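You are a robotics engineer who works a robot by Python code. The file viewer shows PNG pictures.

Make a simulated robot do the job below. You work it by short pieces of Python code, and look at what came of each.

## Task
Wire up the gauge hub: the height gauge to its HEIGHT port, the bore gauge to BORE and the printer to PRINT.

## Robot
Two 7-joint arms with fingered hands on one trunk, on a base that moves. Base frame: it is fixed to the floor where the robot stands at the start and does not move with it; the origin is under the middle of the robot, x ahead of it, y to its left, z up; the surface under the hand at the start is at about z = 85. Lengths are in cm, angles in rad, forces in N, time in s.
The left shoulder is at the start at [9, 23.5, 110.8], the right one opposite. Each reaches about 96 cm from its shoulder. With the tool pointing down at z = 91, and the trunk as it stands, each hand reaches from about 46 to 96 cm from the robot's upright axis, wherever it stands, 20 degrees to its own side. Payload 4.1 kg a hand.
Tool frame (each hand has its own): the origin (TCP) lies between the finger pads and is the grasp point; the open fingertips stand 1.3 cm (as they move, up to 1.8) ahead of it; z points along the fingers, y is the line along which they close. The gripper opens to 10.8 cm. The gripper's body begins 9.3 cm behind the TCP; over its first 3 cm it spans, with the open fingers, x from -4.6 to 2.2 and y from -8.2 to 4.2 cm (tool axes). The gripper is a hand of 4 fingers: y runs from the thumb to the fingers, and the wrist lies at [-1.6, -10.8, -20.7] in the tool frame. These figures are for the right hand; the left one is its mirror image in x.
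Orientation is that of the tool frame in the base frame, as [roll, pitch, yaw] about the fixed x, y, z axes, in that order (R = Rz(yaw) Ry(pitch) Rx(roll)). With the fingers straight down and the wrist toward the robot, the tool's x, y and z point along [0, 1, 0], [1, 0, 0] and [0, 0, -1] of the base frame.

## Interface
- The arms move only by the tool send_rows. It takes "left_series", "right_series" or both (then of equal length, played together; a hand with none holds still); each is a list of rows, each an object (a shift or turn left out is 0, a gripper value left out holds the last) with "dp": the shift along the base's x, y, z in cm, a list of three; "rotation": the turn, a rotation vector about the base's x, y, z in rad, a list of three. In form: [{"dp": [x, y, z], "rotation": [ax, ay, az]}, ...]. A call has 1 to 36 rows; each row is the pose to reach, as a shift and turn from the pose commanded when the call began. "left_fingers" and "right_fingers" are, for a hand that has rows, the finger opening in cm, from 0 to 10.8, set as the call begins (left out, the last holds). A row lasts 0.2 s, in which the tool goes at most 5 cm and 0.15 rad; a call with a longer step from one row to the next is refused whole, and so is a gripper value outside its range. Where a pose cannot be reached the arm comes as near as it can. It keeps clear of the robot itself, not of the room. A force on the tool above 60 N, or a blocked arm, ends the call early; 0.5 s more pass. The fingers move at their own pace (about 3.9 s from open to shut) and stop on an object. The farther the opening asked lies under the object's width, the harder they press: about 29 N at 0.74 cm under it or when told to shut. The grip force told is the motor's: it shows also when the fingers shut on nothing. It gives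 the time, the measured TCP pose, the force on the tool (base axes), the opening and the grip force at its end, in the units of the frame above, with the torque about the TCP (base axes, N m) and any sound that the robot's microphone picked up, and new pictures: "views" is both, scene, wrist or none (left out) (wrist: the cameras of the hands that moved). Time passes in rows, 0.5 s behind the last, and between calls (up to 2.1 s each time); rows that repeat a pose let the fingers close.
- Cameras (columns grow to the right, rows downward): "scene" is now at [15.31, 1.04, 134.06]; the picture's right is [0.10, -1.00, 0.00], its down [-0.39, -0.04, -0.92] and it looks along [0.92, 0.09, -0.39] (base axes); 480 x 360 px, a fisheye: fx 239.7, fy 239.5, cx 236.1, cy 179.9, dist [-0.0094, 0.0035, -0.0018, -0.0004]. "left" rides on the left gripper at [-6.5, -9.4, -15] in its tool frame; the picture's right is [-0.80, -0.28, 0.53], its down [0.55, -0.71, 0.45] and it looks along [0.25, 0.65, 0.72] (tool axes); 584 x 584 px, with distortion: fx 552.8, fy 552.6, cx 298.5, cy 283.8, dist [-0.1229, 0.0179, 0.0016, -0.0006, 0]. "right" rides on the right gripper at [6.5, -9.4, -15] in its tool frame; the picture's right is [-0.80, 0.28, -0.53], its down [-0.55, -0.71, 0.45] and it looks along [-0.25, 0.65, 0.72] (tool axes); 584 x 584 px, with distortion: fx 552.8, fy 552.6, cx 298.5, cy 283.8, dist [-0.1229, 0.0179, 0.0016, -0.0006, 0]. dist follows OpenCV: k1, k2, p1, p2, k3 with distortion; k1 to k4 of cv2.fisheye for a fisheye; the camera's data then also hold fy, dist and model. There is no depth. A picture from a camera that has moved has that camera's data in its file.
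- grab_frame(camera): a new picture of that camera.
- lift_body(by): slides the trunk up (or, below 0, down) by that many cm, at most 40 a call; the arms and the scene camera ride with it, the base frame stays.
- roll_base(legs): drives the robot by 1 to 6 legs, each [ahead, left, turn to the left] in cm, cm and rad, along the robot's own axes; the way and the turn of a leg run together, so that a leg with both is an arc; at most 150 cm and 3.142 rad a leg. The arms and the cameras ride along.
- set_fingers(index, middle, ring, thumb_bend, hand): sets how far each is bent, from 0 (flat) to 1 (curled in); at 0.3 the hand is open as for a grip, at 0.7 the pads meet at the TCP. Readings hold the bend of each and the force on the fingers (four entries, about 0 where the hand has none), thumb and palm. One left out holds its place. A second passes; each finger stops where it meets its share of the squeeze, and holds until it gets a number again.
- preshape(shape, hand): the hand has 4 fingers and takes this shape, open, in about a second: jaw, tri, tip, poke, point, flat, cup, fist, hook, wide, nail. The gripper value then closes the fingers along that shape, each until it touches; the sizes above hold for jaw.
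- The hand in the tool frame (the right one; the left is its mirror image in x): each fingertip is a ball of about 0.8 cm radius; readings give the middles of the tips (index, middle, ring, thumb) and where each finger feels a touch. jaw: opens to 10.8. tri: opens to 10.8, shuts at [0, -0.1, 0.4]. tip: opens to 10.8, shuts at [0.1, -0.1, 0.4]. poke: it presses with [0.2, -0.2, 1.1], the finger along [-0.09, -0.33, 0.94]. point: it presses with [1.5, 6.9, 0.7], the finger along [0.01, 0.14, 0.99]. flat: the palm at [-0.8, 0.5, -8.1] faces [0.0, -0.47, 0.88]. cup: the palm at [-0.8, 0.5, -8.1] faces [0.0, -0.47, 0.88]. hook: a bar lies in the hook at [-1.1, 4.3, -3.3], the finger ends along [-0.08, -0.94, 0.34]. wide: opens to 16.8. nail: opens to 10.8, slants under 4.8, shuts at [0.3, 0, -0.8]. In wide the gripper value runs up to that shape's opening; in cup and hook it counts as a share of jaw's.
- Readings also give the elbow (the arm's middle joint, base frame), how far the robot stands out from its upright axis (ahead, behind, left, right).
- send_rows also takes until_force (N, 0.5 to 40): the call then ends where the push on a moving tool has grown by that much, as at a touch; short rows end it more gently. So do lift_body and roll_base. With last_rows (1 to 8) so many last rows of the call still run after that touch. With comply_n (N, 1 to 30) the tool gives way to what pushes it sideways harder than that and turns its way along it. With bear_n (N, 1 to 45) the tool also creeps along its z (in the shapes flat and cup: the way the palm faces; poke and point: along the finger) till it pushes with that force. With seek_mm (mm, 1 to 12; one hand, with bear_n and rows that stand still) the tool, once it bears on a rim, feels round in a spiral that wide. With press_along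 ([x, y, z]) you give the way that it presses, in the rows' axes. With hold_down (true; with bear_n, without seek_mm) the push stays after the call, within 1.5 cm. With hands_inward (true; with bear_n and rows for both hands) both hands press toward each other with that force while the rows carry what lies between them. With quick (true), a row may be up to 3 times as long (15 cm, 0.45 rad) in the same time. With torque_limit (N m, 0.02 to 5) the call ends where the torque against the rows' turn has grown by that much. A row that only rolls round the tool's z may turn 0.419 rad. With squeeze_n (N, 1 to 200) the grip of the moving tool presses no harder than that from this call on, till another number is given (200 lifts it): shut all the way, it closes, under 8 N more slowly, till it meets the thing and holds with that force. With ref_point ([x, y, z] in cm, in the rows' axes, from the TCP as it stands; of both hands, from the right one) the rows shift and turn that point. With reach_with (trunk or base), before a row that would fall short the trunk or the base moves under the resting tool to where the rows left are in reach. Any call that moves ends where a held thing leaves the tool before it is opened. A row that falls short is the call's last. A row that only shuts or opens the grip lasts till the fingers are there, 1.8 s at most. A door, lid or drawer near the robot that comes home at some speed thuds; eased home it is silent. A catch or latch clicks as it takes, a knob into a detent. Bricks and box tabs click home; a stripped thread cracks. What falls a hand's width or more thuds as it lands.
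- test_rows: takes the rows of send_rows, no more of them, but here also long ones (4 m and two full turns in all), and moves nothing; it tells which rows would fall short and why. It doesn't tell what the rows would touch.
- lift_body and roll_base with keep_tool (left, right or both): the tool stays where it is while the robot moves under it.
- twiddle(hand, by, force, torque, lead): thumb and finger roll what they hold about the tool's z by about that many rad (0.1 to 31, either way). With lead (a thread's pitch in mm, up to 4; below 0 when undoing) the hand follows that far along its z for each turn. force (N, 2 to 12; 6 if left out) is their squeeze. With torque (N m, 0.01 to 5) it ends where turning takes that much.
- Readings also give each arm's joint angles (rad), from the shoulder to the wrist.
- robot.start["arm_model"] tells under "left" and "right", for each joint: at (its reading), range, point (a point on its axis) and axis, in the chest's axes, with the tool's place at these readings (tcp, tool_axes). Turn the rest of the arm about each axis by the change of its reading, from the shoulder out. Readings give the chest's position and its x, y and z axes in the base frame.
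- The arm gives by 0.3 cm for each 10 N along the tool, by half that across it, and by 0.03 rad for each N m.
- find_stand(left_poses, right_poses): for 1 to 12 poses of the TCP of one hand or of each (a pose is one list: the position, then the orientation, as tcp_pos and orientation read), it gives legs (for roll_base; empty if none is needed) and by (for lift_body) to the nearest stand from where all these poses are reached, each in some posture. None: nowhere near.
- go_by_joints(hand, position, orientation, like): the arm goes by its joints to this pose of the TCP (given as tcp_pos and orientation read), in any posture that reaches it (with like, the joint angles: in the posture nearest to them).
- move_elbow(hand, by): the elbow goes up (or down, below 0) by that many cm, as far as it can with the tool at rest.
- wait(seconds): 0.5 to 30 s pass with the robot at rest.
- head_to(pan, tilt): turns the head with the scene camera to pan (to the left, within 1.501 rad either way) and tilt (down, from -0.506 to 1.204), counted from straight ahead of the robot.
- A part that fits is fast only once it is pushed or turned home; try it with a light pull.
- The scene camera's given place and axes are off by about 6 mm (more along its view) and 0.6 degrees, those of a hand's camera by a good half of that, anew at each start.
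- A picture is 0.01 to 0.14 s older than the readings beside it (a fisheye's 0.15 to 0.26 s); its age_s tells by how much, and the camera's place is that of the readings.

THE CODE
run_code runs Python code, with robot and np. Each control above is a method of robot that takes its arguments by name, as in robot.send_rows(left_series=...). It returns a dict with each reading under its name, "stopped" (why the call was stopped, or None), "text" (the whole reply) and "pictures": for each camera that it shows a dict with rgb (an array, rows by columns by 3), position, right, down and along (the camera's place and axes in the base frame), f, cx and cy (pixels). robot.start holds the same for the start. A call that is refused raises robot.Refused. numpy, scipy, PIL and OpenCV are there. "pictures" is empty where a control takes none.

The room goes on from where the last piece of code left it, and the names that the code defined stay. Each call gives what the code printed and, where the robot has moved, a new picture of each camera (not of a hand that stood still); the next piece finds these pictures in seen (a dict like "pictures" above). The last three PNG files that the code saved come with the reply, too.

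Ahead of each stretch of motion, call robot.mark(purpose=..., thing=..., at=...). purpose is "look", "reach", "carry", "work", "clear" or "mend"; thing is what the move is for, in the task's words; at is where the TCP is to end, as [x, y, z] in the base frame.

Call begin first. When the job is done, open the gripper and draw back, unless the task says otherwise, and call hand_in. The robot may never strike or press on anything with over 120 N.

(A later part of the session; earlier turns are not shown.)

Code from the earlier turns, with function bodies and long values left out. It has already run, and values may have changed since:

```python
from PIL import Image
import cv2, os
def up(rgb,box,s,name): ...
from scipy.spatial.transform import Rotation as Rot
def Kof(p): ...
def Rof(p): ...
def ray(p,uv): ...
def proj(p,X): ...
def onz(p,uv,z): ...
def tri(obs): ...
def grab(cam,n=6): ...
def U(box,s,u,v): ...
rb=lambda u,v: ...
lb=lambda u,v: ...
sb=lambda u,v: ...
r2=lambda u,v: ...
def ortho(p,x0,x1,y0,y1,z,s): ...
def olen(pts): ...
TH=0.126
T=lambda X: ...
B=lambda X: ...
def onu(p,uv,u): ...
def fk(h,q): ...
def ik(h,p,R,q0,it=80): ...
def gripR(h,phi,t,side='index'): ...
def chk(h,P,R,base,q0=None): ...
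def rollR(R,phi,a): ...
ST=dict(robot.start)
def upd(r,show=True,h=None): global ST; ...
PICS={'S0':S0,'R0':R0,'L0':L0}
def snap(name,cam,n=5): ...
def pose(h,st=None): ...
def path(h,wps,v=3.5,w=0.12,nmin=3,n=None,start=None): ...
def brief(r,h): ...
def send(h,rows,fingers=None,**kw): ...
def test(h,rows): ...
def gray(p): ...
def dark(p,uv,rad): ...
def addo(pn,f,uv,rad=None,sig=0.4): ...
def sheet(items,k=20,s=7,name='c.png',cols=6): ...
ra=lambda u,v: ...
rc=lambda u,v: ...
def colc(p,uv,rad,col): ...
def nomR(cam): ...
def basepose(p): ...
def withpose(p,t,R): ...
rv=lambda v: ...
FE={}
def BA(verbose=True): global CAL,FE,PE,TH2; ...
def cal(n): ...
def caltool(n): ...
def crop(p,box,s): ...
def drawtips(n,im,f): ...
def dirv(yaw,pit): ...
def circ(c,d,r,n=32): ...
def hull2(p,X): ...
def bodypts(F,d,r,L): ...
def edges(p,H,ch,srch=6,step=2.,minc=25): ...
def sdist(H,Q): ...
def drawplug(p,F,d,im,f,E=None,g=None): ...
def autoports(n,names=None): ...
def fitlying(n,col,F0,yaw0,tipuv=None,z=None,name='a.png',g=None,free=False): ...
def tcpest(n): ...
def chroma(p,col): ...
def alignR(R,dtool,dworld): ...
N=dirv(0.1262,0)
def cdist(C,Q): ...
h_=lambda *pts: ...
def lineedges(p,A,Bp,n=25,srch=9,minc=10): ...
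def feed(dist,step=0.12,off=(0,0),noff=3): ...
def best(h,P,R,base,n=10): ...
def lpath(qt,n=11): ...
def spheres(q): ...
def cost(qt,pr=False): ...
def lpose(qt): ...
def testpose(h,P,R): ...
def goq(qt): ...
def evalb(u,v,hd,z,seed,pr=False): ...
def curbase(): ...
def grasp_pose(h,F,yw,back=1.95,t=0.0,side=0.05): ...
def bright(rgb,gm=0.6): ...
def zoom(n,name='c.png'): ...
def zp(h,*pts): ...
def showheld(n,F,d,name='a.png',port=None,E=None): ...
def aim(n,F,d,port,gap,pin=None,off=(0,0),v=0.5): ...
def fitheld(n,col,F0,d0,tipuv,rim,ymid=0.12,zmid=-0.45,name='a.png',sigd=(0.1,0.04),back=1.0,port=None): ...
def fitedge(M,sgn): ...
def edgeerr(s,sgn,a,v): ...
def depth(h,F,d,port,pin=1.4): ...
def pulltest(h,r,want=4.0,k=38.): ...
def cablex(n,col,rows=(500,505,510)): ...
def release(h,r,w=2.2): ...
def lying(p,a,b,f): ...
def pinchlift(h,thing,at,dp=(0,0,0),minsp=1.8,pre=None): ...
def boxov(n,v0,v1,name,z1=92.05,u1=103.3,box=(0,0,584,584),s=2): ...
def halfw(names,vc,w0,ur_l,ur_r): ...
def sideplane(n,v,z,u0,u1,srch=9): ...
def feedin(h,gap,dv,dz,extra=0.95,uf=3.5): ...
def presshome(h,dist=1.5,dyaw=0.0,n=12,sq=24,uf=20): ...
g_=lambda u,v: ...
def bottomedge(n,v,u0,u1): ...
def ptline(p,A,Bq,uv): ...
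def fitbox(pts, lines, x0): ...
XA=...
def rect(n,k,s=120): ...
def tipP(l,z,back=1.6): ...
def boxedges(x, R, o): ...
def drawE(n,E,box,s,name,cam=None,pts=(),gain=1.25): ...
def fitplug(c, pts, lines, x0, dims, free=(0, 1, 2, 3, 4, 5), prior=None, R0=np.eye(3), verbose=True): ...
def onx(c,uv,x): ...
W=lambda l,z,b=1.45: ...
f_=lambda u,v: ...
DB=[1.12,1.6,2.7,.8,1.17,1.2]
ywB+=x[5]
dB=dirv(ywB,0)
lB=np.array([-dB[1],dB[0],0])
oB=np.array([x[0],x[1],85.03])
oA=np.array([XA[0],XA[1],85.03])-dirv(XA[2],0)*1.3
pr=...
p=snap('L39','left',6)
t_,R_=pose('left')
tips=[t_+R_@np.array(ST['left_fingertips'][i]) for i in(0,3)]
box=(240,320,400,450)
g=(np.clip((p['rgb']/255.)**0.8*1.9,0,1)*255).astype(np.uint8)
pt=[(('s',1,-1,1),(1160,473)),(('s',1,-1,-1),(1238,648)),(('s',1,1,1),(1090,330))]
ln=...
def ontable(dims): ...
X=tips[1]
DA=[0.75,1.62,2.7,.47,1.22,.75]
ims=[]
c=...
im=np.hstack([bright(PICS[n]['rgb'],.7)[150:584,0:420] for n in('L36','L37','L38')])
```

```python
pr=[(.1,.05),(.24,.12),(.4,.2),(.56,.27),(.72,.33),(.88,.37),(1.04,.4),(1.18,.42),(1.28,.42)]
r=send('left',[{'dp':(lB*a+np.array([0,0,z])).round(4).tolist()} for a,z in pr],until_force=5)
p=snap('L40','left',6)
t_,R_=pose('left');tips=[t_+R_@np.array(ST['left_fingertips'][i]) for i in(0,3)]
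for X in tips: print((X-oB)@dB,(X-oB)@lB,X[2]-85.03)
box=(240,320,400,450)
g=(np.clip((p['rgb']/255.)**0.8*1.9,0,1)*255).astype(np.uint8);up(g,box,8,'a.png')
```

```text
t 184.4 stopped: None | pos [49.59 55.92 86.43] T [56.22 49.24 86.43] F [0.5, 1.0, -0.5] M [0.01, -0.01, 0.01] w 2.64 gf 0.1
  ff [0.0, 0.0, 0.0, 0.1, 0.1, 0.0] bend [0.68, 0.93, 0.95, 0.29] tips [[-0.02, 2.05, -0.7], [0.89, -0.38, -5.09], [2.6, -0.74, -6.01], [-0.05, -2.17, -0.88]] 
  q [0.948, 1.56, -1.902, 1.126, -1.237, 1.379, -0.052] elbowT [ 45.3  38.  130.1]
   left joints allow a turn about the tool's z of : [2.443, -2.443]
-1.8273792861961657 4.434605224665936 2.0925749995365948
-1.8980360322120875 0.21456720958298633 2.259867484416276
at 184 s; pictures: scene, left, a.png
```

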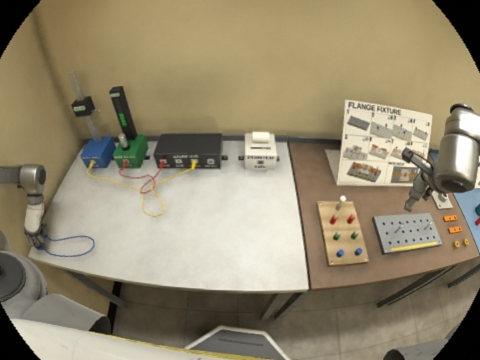

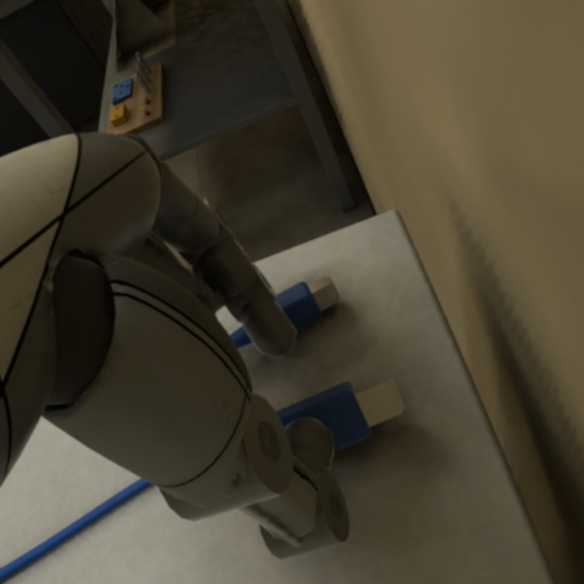

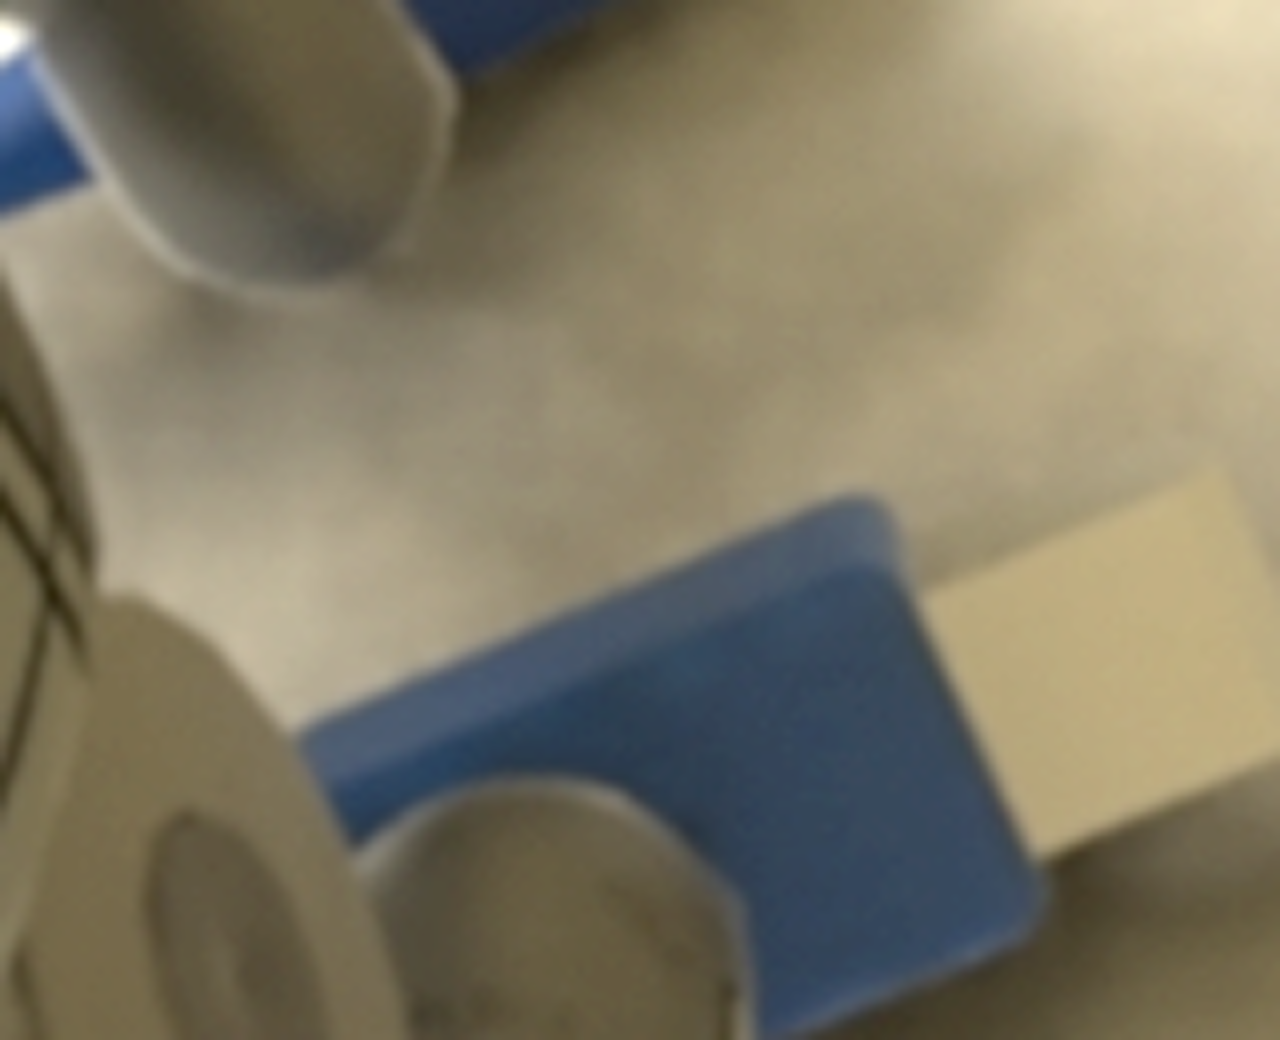

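```python
box=(250,330,410,460)
g=(np.clip((p['rgb']/255.)**0.8*1.9,0,1)*255).astype(np.uint8);up(g,box,8,'a.png')
box=(240,320,400,450)
pt=[(('s',1,-1,1),(1168,495)),(('s',1,-1,-1),(1275,755))]
ln=[(('s',-1,1),(925,600)),(('s',-1,-1),(1045,858)),(('b',1,1),(310,723)),(('b',1,1),(820,502)),(('b',-1,-1),(800,1038)),(('b',-1,-1),(1010,943)),(('b',-1,1),(820,572)),(('b',-1,1),(340,785))]
x=fitplug(cal('L40'),pt,ln,[51,58,85.86,-.8,0,0],DB,free=(0,1,2,3,5),R0=rv([0,0,ywB]),prior=ontable(DB))
print('d,l',((x[:3]-oB)@dB).round(2),((x[:3]-oB)@lB).round(2))
ims=[]
for n in ('L39','L40'):
    c=cal(n);ce=proj(c,np.array([XA[0],XA[1],85.85])-dirv(XA[2],0)*1.4).round().astype(int)
    bx=(ce[0]-66,ce[1]-56,ce[0]+66,ce[1]+56)
    drawE(n,boxedges(DA,rv([0,0,XA[2]]),np.array([XA[0],XA[1],85.85])),bx,5,'t.png');ims.append(np.array(Image.open('t.png')))
Image.fromarray(np.hstack(ims)).save('t.png')
s=snap('S37','scene',8)
im=np.vstack([PICS[n]['rgb'][220:275,15:115] for n in('S36','S37')])
Image.fromarray(cv2.resize(im,None,fx=10,fy=10,interpolation=cv2.INTER_CUBIC)).save('b.png')
```

```text
[50.399 57.729 86.11  -0.81   0.    -0.088] rms 2.02
d,l -0.17 1.14
at 184 s; pictures: a.png, t.png, b.png
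```

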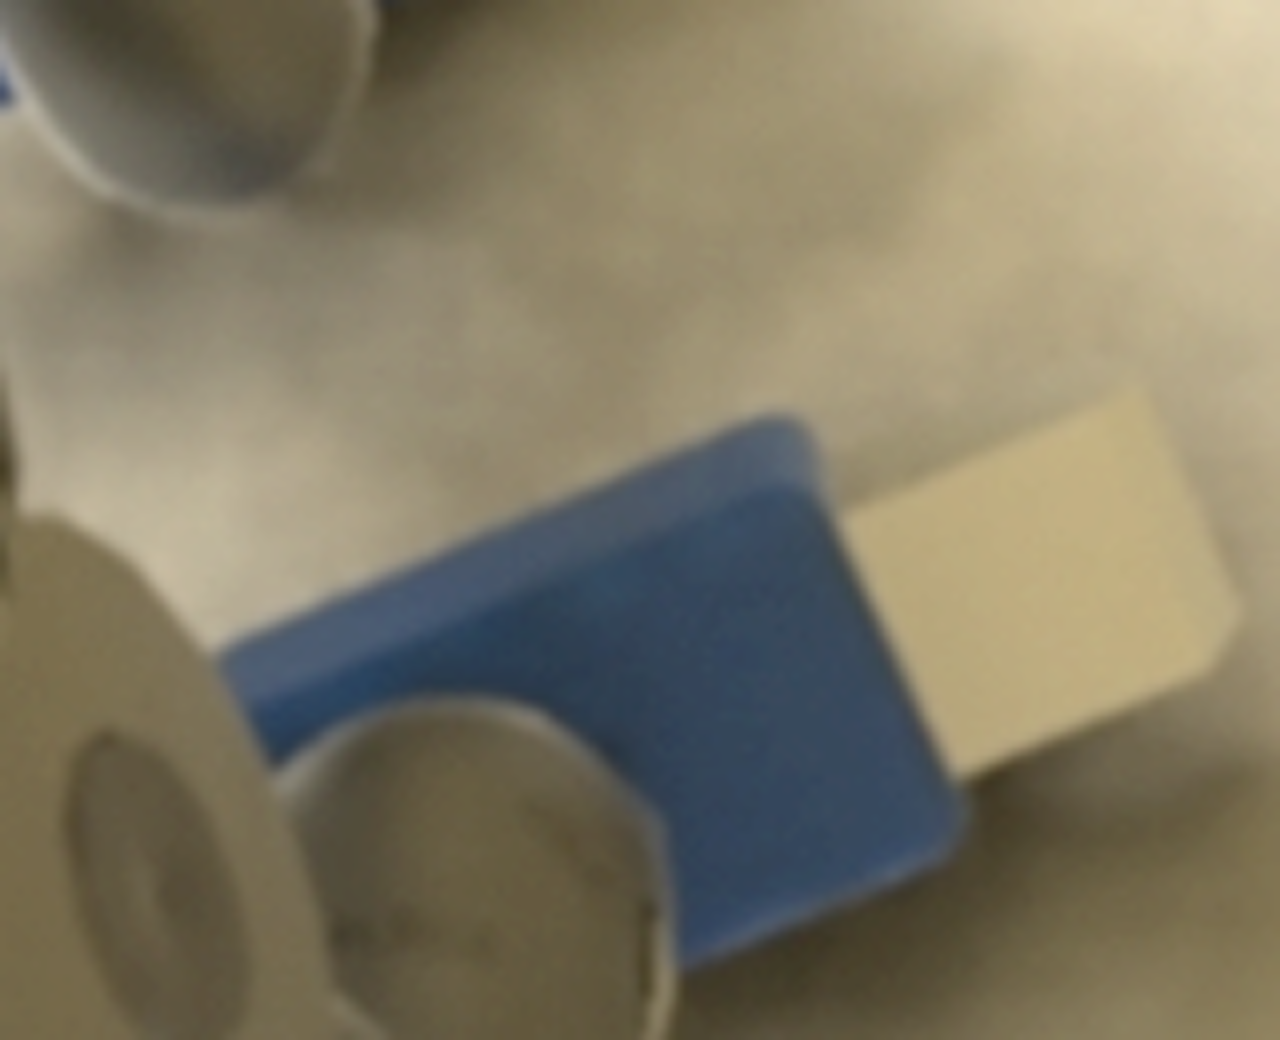

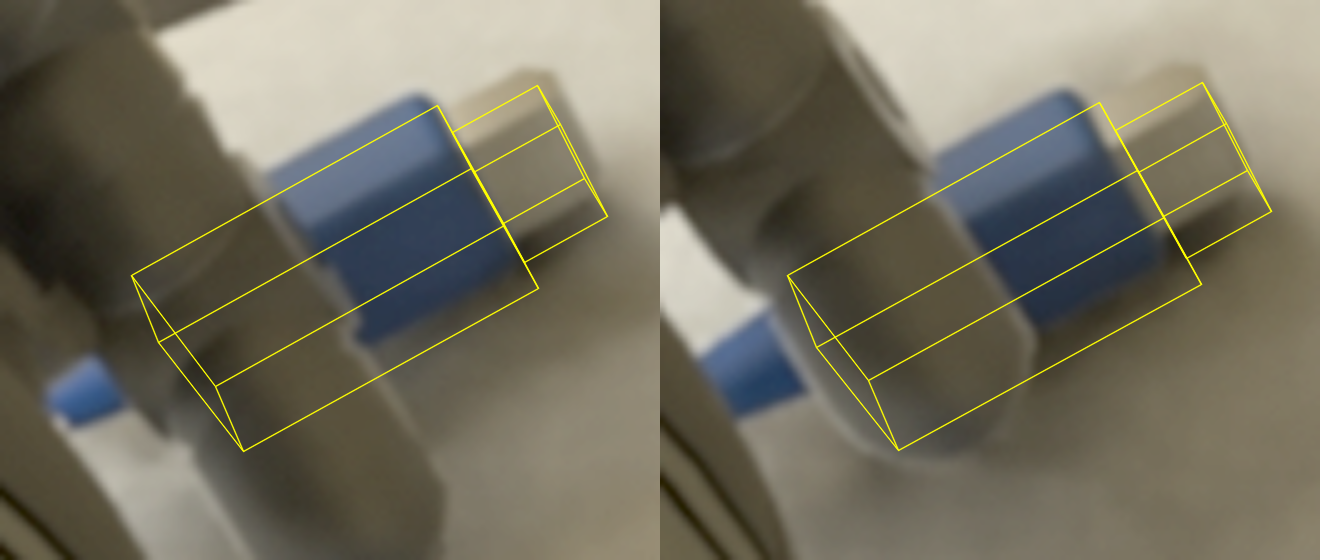

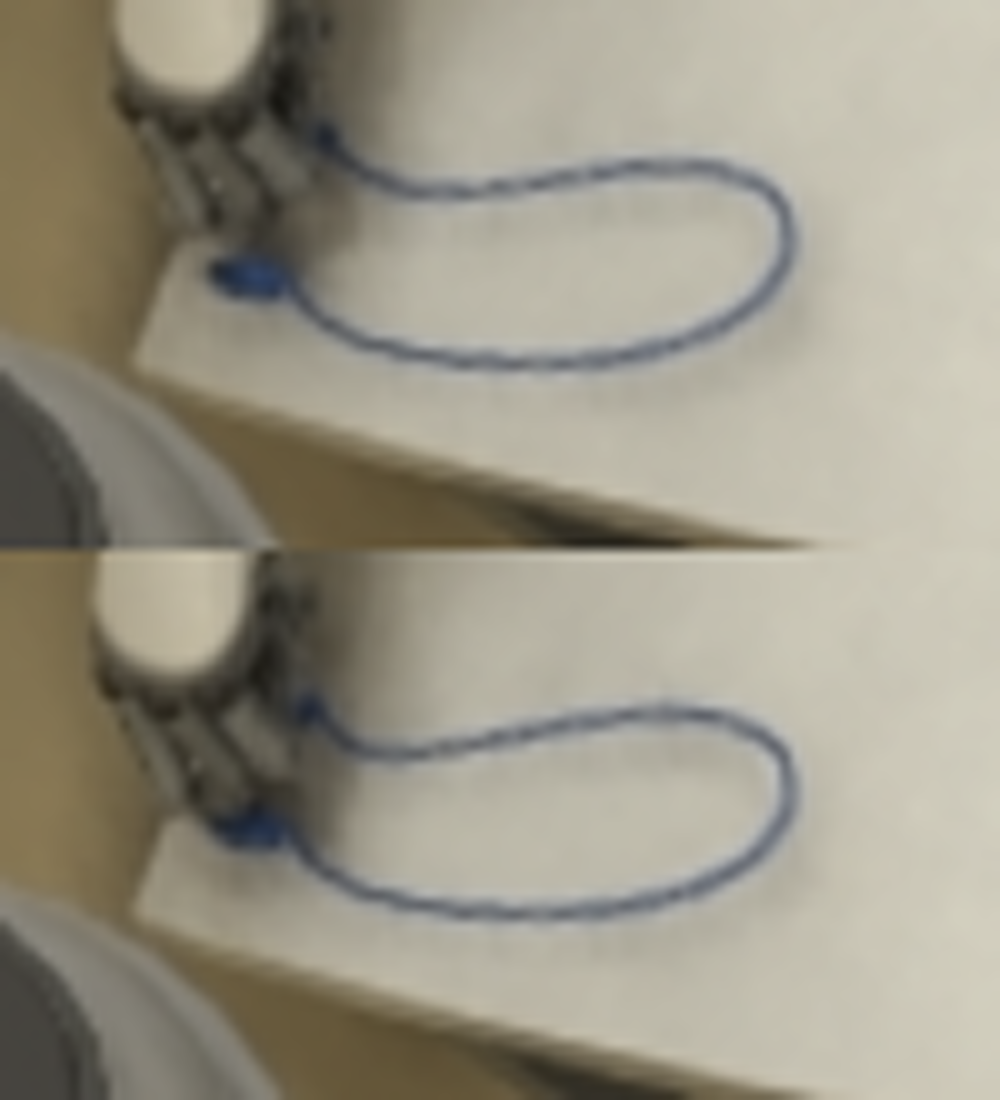

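```python
pr=[(0,.12),(0,.2),(0,.2),(.05,.16),(.15,.08),(.26,0),(.36,-.1),(.44,-.2),(.48,-.3),(.5,-.38),(.5,-.46)]
r=send('left',[{'dp':(lB*a+np.array([0,0,z])).round(4).tolist()} for a,z in pr],fingers=1.0,squeeze_n=5,until_force=3)
p=snap('L41','left',6)
t_,R_=pose('left');tips=[t_+R_@np.array(ST['left_fingertips'][i]) for i in(0,3)]
for X in tips: print((X-oB)@dB,(X-oB)@lB,X[2]-85.03)
box=(240,300,400,430)
g=(np.clip((p['rgb']/255.)**0.8*1.9,0,1)*255).astype(np.uint8);up(g,box,8,'a.png')
```

```text
t 187.0 stopped: stopped in row 10 (left hand): the force on the tool changed by as much as was asked; the commanded pose now lies on the row's line, as far along as the tool got | pos [49.23 55.93 86.27] T [55.87 49.3  86.27] F [-0.2, 0.2, 1.1] M [-0.01, -0.04, -0.02] w 1.01 gf 0.1
  ff [0.4, 0.0, 0.0, 0.0, 1.2, 0.0] bend [0.72, 0.93, 0.95, 0.29] tips [[-0.33, 1.28, -0.69], [0.89, -0.38, -5.09], [2.6, -0.74, -6.01], [-0.19, -1.43, -0.88]] 
  q [0.941, 1.567, -1.902, 1.14, -1.241, 1.368, -0.045] elbowT [ 45.2  37.9 130. ]
   left_touch : [[0.29, 0.93, -0.03], None, None, [0.39, -0.79, -0.03]]
   left joints allow a turn about the tool's z of : [2.443, -2.443]
   stopped in row 10 (left hand) : the force on the tool changed by as much as was asked; the commanded pose now lies on the row's line, as far along as the tool got
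-1.4325248095081968 4.005792027698178 1.9923409416839633
-1.65009786304876 1.2980077288622651 2.135050988109356
at 187 s; pictures: scene, left, a.png
```

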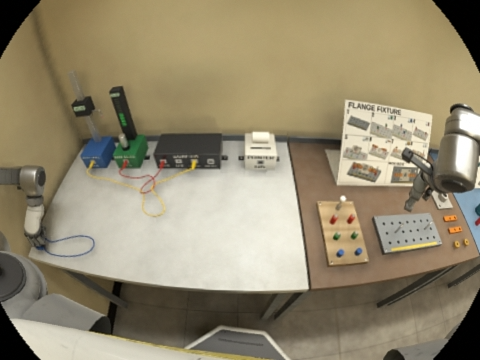

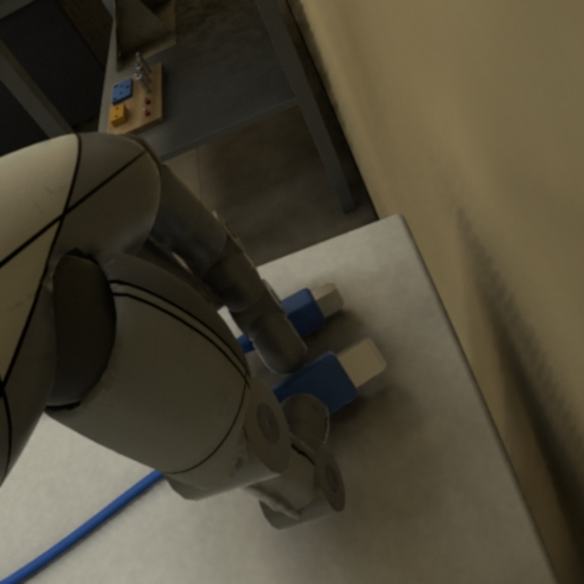

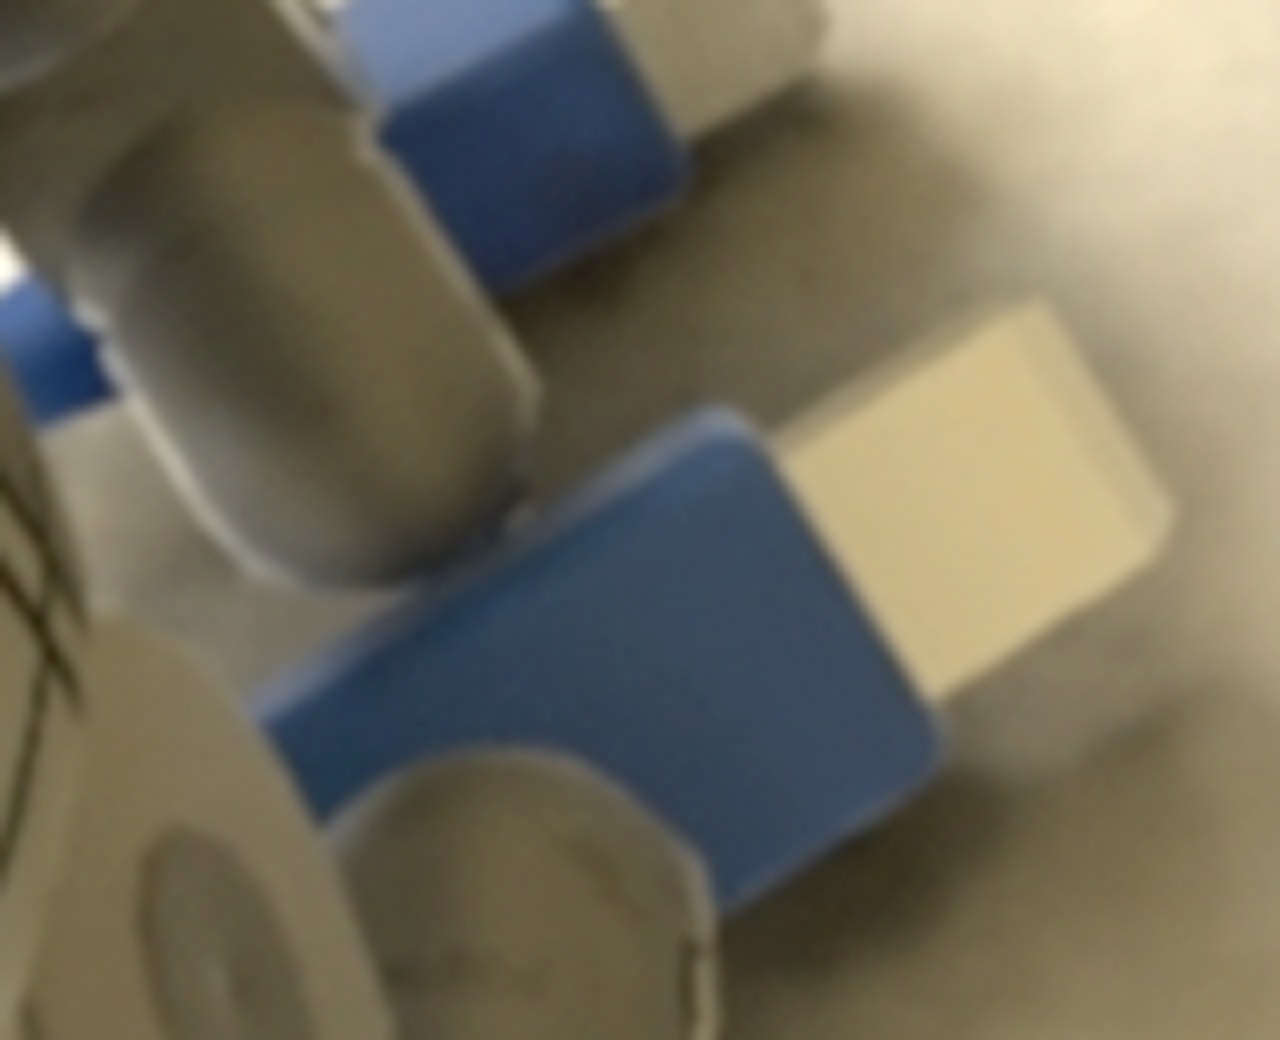

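```python
pt=[(('s',1,-1,1),(995,325)),(('s',1,-1,-1),(1148,560))]
ln=[(('s',-1,1),(785,458)),(('s',-1,-1),(945,697)),(('b',1,1),(260,692)),(('b',1,1),(680,415)),(('b',-1,-1),(730,912)),(('b',-1,-1),(910,790)),(('b',-1,1),(680,447)),(('b',-1,1),(275,720))]
x=fitplug(cal('L41'),pt,ln,[49,57,85.86,-1,0,0],DB,free=(0,1,2,3,4,5),R0=rv([0,0,ywB]),prior=lambda x:ontable(DB)(x)+[(rv(x[3:6])[2,0])*60])
Rp=rv([0,0,ywB])@rv(x[3:6]);op=x[:3];print(Rot.from_matrix(Rp).as_euler('xyz'))
print('d,l',((op-oB)@dB).round(2),((op-oB)@lB).round(2))
for k in (0,3):
    w=t_+R_@np.array(ST['left_touch'][k]);print('touch in plug',(Rp.T@(w-op)).round(2),'l,z',((w-oB)@lB).round(2),(w[2]-85.03).round(2))
drawE('L41',boxedges(DB,Rp,op),(200,260,420,480),5,'a.png',pts=tips)
s=snap('S38','scene',8)
im=np.vstack([PICS[n]['rgb'][220:275,15:115] for n in('S37','S38')])
Image.fromarray(cv2.resize(im,None,fx=10,fy=10,interpolation=cv2.INTER_CUBIC)).save('b.png')
```

```text
[48.601 57.349 86.108 -0.853 -0.055  0.134] rms 1.89
[-0.854  0.005  1.969]
d,l -0.08 2.98
touch in plug [-1.7   0.52  0.78] l,z 3.66 1.2
touch in plug [-2.06 -0.56 -0.51] l,z 1.95 1.18
at 187 s; pictures: a.png, b.png
```

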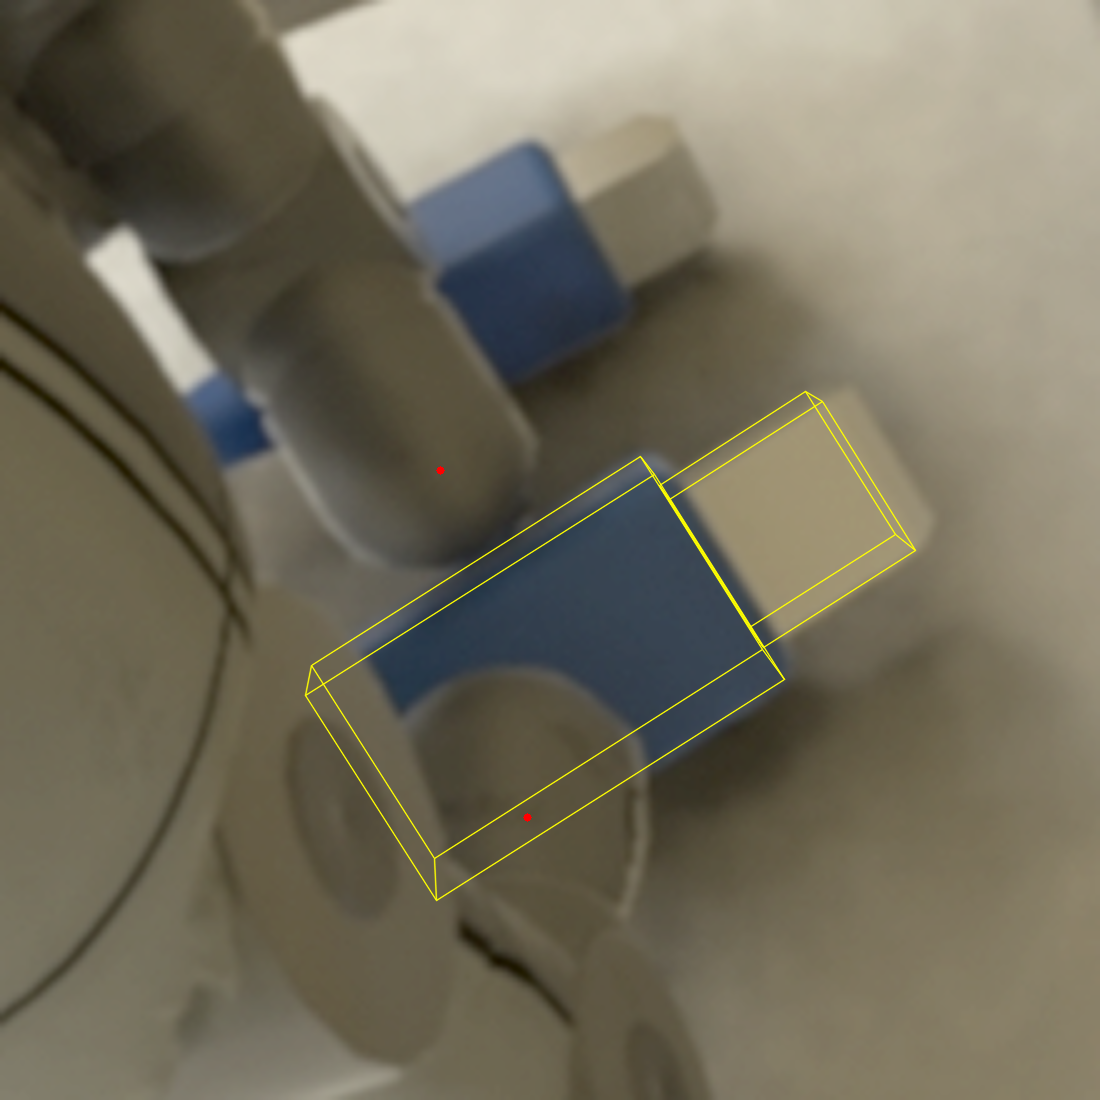

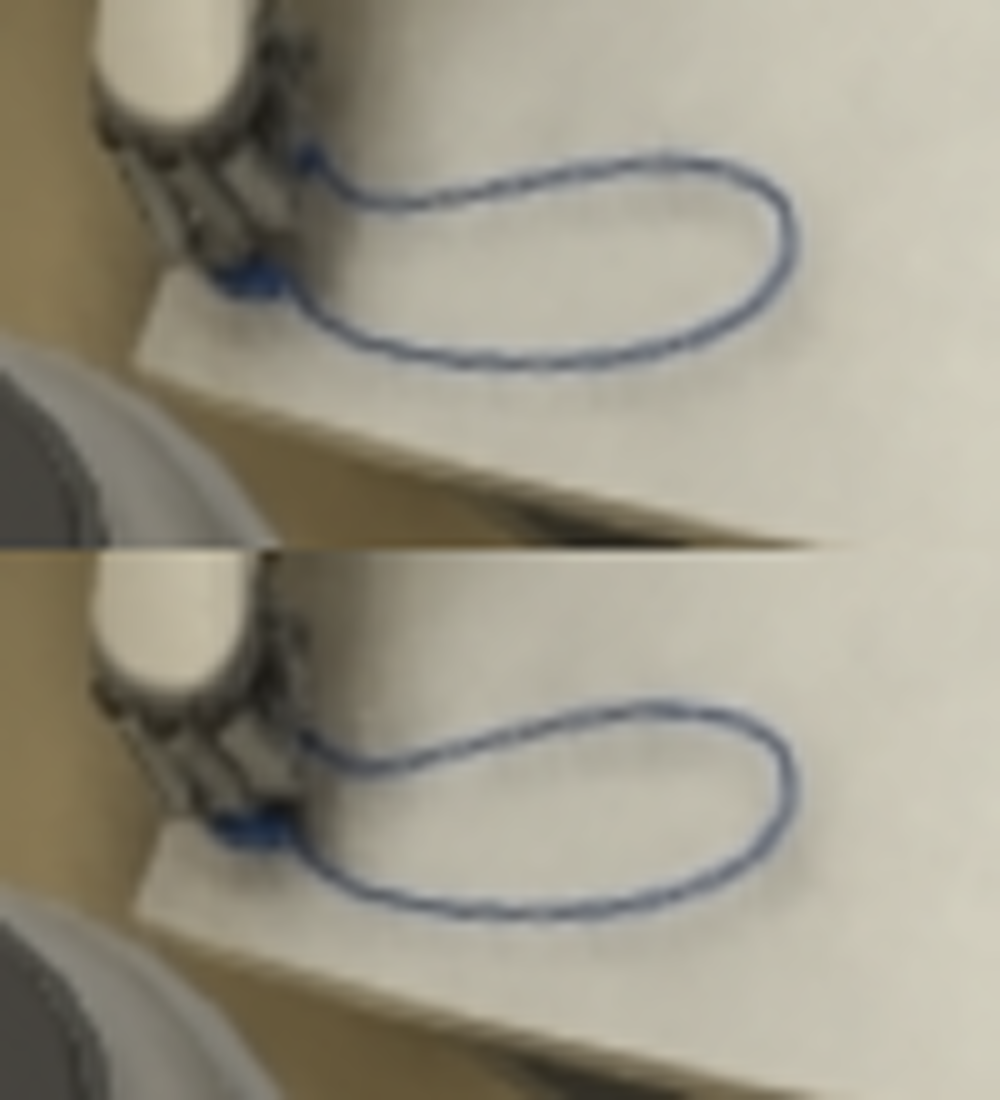

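```python
print(curbase())
q0=np.array(ST['left_joint angles'])
for t in (0.3,0.45,0.6):
    Rk=rollR(gripR('left',1.87,t),1.87,0.14);Pk=oB-dB*1.9+lB*2.2+[0,0,1.3]
    q,err,mg,pts=chk('left',Pk,Rk,curbase(),q0);print('pick',t,q.round(2),round(err,3),round(mg,2),T(pts[3]).round(0))
    for port in('PRN','PRINT'):
        Ri=rollR(gripR('left',TH,t),TH,-1.45);Pi=FE[port]-N*2.2
        qq,err,mg,pts=chk('left',Pi,Ri,curbase(),q);print('  ',port,qq.round(2),round(err,3),round(mg,2),'elbow',T(pts[3]).round(0),'wr',T(pts[5]).round(0),T(pts[6]).round(0))
    Ri=rollR(gripR('left',TH,t),TH,-1.45);Pi=FE['PRN']-N*2.2
    rows=path('left',[(Pk+[0,0,4],Rk),(B([58,20,93]),rollR(gripR('left',1.2,t),1.2,-0.2)),(B([62,-15,95]),rollR(gripR('left',0.5,t),0.5,-0.8)),(B([80,-27,92]),Ri),(Pi,Ri)],v=4.2,w=.14)
    rt=robot.test_rows(left_series=rows[:36]);print(len(rows),rt['text'][:400])
```

```text
(20.39, -17.47, 0.001, 18.099999999999994)
pick 0.3 [ 0.79  1.45 -1.65  0.95 -1.36  1.62 -0.03] 0.0 0.39 [ 47.  37. 126.]
   PRN [ 0.9   0.66 -1.19  1.18 -1.33  0.55 -0.9 ] 0.0 1.07 elbow [ 61.  16. 111.] wr [ 81.  -9. 102.] [ 83. -13.  98.]
   PRINT [ 0.69  0.91 -1.01  1.23 -1.11  0.7  -1.27] 0.0 1.2 elbow [ 55.  26. 111.] wr [ 81.   8. 102.] [83.  4. 98.]
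37 every row is in reach
left fingertips at the last pose, as now bent (base frame): [[91.1, -14.8, 88.2], [88.2, -11.5, 90.3], [86.2, -11.5, 90.7], [90.9, -15.0, 90.8]]
pick 0.45 [ 0.83  1.43 -1.68  1.01 -1.47  1.62  0.13] 0.0 0.39 [ 48.  36. 126.]
   PRN [ 0.97  0.7  -1.32  1.27 -1.57  0.39 -0.47] 0.0 1.1 elbow [ 62.  16. 113.] wr [ 79. -11. 102.] [ 81. -14.  98.]
   PRINT [ 0.7   0.96 -1.09  1.34 -1.21  0.5  -1.03] 0.0 1.17 elbow [ 54.  27. 112.] wr [ 79.   7. 102.] [81.  3. 98.]
38 every row is in reach
left fingertips at the last pose, as now bent (base frame): [[89.9, -15.1, 88.6], [86.5, -12.3, 90.6], [84.5, -12.5, 91.0], [89.7, -15.3, 91.3]]
pick 0.6 [ 0.86  1.39 -1.73  1.04 -1.55  1.64  0.28] 0.0 0.37 [ 49.  35. 125.]
   PRN [ 0.93  0.68 -1.2   1.38 -2.08  0.49  0.05] 0.0 0.78 elbow [ 62.  16. 112.] wr [ 76. -12. 102.] [ 79. -15.  98.]
   PRINT [ 0.79  1.01 -1.25  1.43 -1.42  0.31 -0.64] 0.0 1.08 elbow [ 55.  27. 115.] wr [ 76.   5. 102.] [79.  2. 98.]
39 every row is in reach
left fingertips at the last pose, as now bent (base frame): [[88.3, -15.4, 89.1], [84.5, -13.1, 91.1], [82.5, -13.7, 91.5], [88.0, -15.7, 91.8]]
at 187 s; pictures: scene
```

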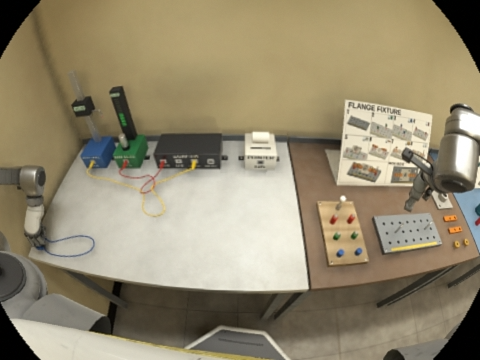

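```python
Rk=rollR(gripR('left',1.92,0.4),1.92,0.12);Pk=oB-dB*1.9+lB*2.0+[0,0,4.6]
robot.mark(purpose='mend',thing='printer plug of the blue lead (let it stand up, take it by its wide faces)',at=Pk.round(1).tolist())
p0,R0_=pose('left')
rows=path('left',[(p0-lB*.25+[0,0,1.1],R0_),(Pk,Rk)],v=1.0,w=0.05)
r=send('left',rows,fingers=2.6)
p=snap('L42','left',6)
box=(240,310,400,460)
g=(np.clip((p['rgb']/255.)**0.8*1.7,0,1)*255).astype(np.uint8);up(g,box,8,'a.png')
```

```text
t 189.3 stopped: None | pos [50.04 55.93 89.61] T [56.67 49.2  89.61] F [0.2, 0.7, -0.4] M [-0.01, 0.0, -0.02] w 2.68 gf 0.0
  ff [0.0, 0.0, 0.1, 0.0, 0.0, 0.0] bend [0.69, 0.93, 0.95, 0.3] tips [[-0.13, 2.05, -0.76], [0.89, -0.38, -5.09], [2.6, -0.74, -6.01], [0.04, -2.19, -0.87]] 
  q [1.019, 1.503, -1.922, 1.072, -1.307, 1.583, 0.113] elbowT [ 47.6  36.7 129.5]
   left joints allow a turn about the tool's z of : [3.142, -4.887]
at 189 s; pictures: scene, left, a.png
```

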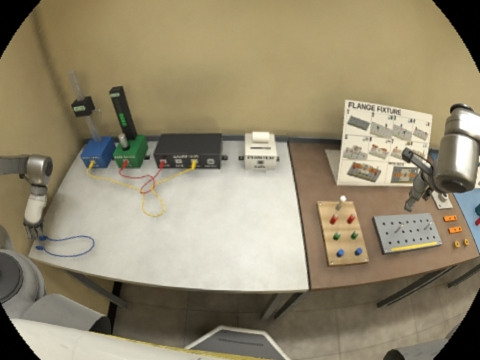

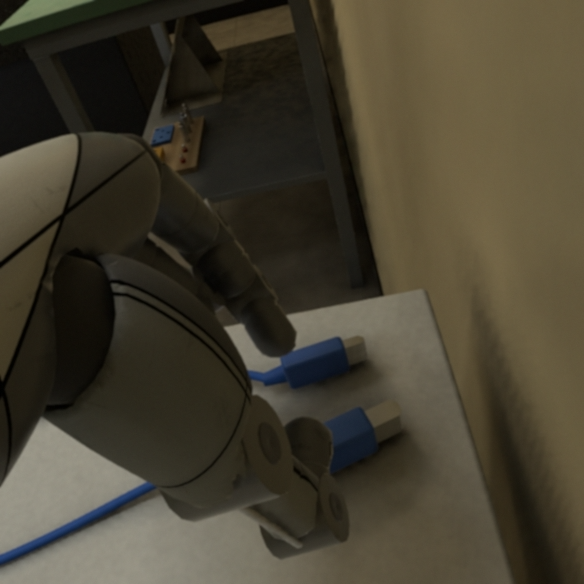

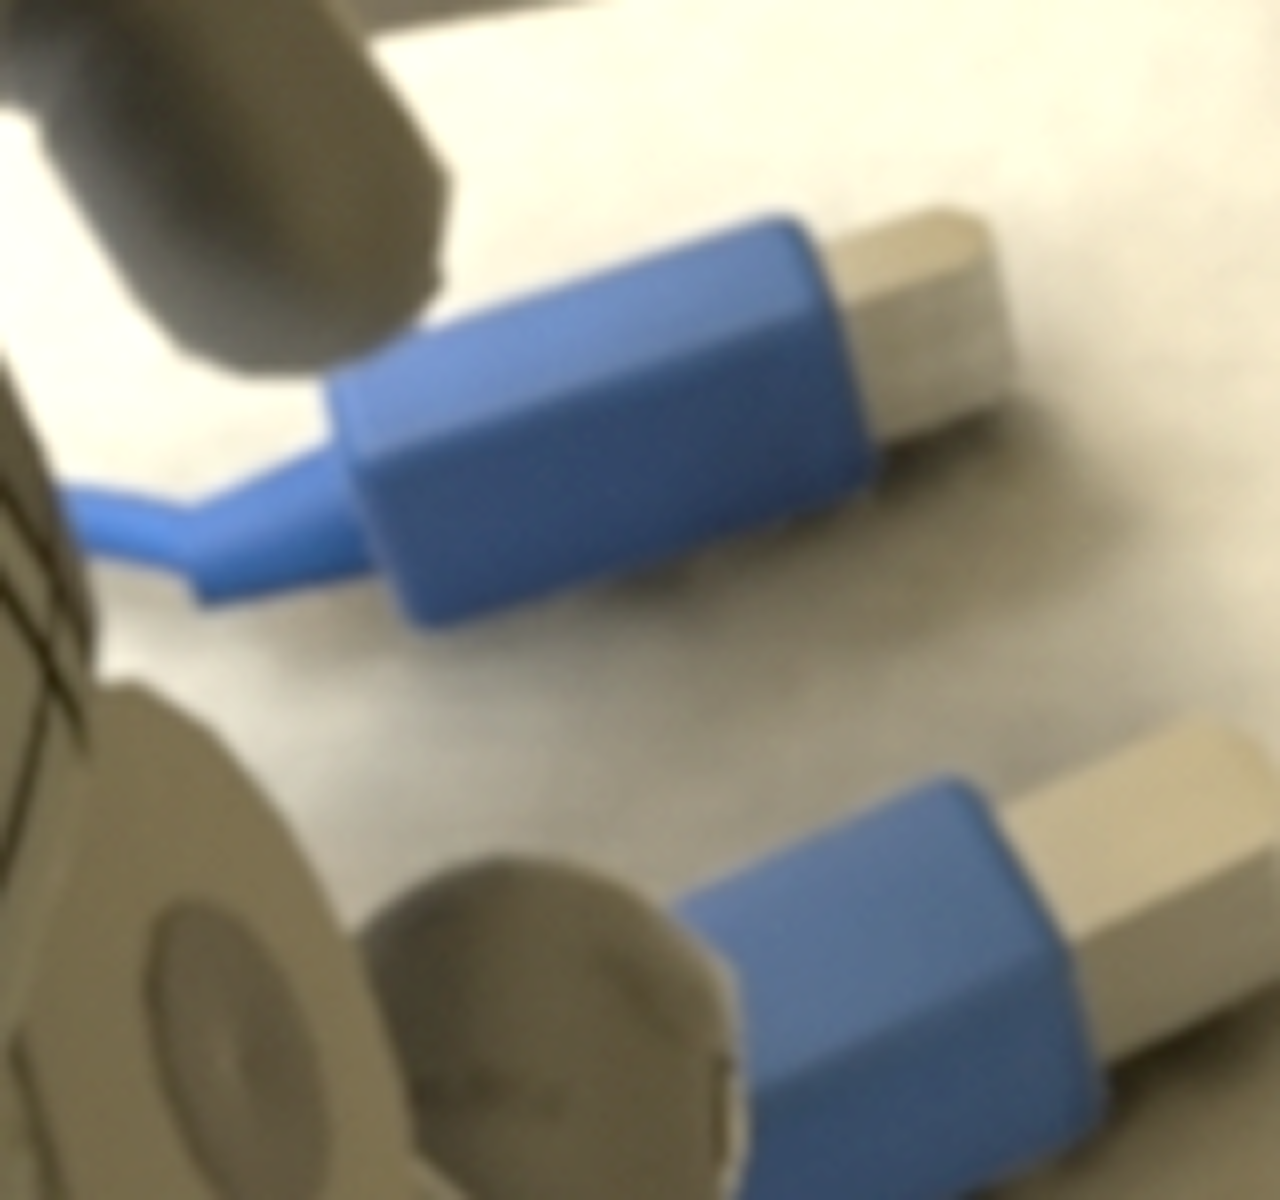

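```python
robot.mark(purpose='reach',thing='printer plug of the blue lead',at=(Pk-[0,0,3.1]).round(1).tolist())
r=upd(robot.preshape(shape='tip',hand='left'));brief(r,'left')
p=snap('L43','left',6)
box=(255,370,415,510)
g=(np.clip((p['rgb']/255.)**0.8*1.7,0,1)*255).astype(np.uint8);up(g,box,8,'a.png')
```

```text
t 190.2 stopped: None | pos [50.01 55.93 89.6 ] T [56.64 49.2  89.6 ] F [0.4, 0.6, -0.5] M [-0.01, -0.01, 0.0] w 10.37 gf 0.1
  ff [0.0, 0.0, 0.0, 0.0, 0.1, 0.0] bend [0.31, 0.93, 0.95, 0.3] tips [[0.05, 5.91, 0.37], [0.89, -0.38, -5.09], [2.6, -0.74, -6.01], [0.65, -6.04, 0.18]] 
  q [1.019, 1.501, -1.922, 1.07, -1.306, 1.583, 0.115] elbowT [ 47.6  36.7 129.5]
at 190 s; pictures: scene, left, a.png
```

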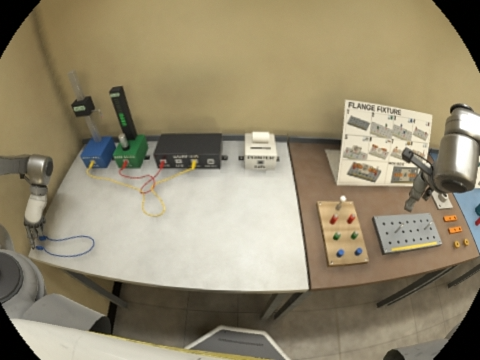

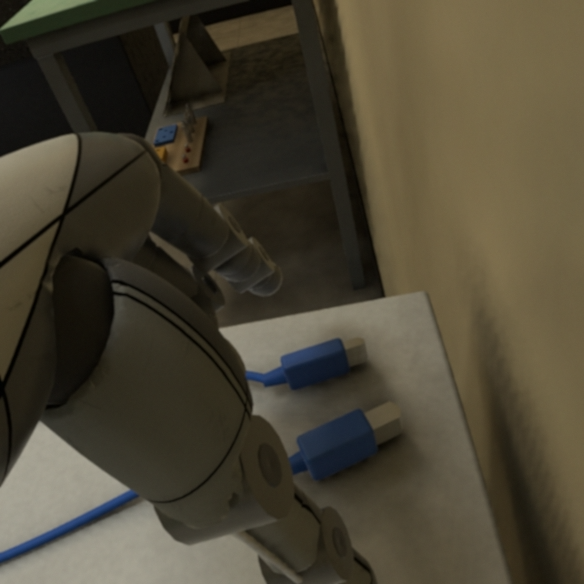

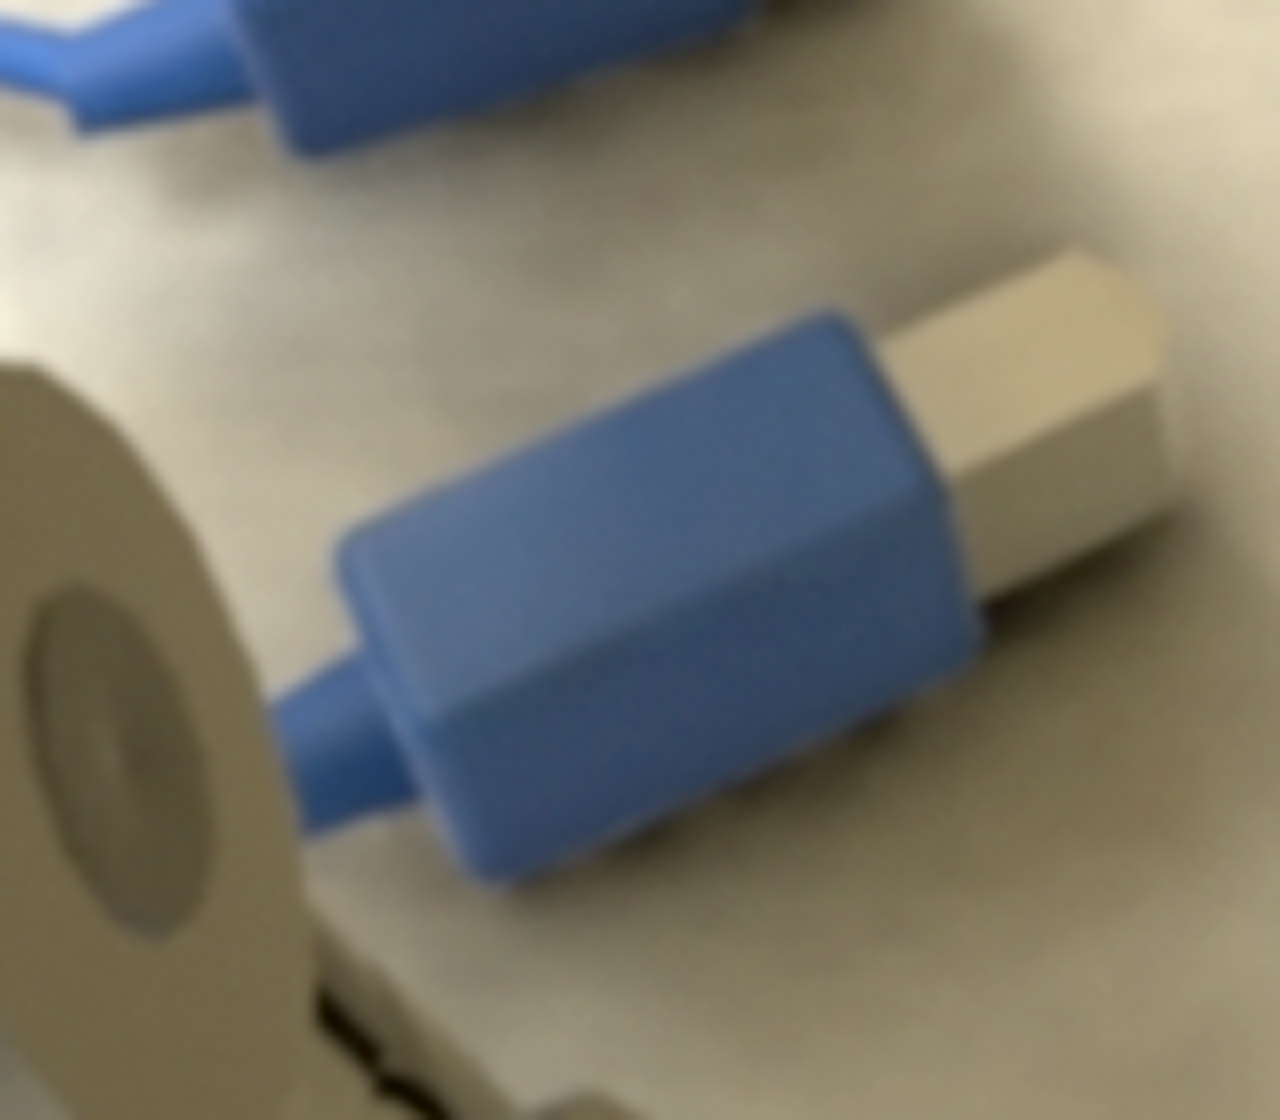

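```python
DB=[1.12,1.6,2.75,.8,1.17,1.08]
pt=[(('s',1,-1,1),(1152,378)),(('s',1,-1,-1),(1168,512)),(('s',1,1,1),(1078,247))]
ln=[(('s',-1,1),(957,477)),(('s',-1,-1),(990,600)),(('s',1,1),(885,343)),(('b',1,1),(380,515)),(('b',1,1),(790,320)),(('b',-1,-1),(540,873)),(('b',-1,-1),(950,675))]
x=fitplug(cal('L43'),pt,ln,[49,57,85.86,0,0,0],DB,free=(0,1,5),R0=rv([0,0,ywB]))
ywB+=x[5];dB=dirv(ywB,0);lB=np.array([-dB[1],dB[0],0]);oB=np.array([x[0],x[1],85.03]);print(ywB,'A l',(oA-oB)@lB)
Rk=rollR(gripR('left',ywB,0.4),ywB,0.12)
mid=np.array([-0.05,-0.1,0.35])
Pk=oB-dB*1.65+[0,0,1.35]-Rk@mid
p0,R0_=pose('left')
print(T(p0),T(Pk))
rows=path('left',[(Pk+[0,0,1.9],Rk)],n=14)
rot=rows[-1]['rotation']
rows+=[{'dp':(Pk+[0,0,z]-p0).round(4).tolist(),'rotation':rot} for z in (1.65,1.25,.85,.5,.22,.06,0)]
r=send('left',rows,fingers=2.1,squeeze_n=14,until_force=4)
p=snap('L44','left',5)
t_,R_=pose('left');tips=[t_+R_@np.array(ST['left_fingertips'][i]) for i in(0,3)]
for X in tips: print((X-oB)@dB,(X-oB)@lB,X[2]-85.03)
drawE('L44',boxedges(DB,rv([0,0,ywB]),oB+[0,0,.83]),(200,280,420,500),5,'a.png',pts=tips)
```

```text
[49.266 57.785 85.86   0.     0.     0.187] rms 0.99
2.0159122482039753 A l 3.8448109887677844
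[56.642 49.202 89.6  ] [56.652 49.376 86.693]
t 194.7 stopped: None | pos [50.04 56.09 86.71] T [56.69 49.36 86.71] F [0.3, -0.3, 1.1] M [0.02, 0.0, -0.01] w 1.88 gf 0.0
  ff [0.0, 0.0, 0.0, 0.1, 0.1, 0.0] bend [0.62, 0.93, 0.95, 0.63] tips [[0.0, 1.84, 0.39], [0.89, -0.38, -5.09], [2.6, -0.74, -6.01], [0.09, -1.88, 0.4]] 
  q [0.939, 1.422, -1.909, 0.93, -1.22, 1.583, 0.103] elbowT [ 48.6  35.7 126.6]
   left joints allow a turn about the tool's z of : [3.316, -2.443]
-1.6932891490418736 1.9001887484933202 1.549610591910124
-1.8064397873455702 -1.785325984752734 1.0488331123069088
at 195 s; pictures: scene, left, a.png
```

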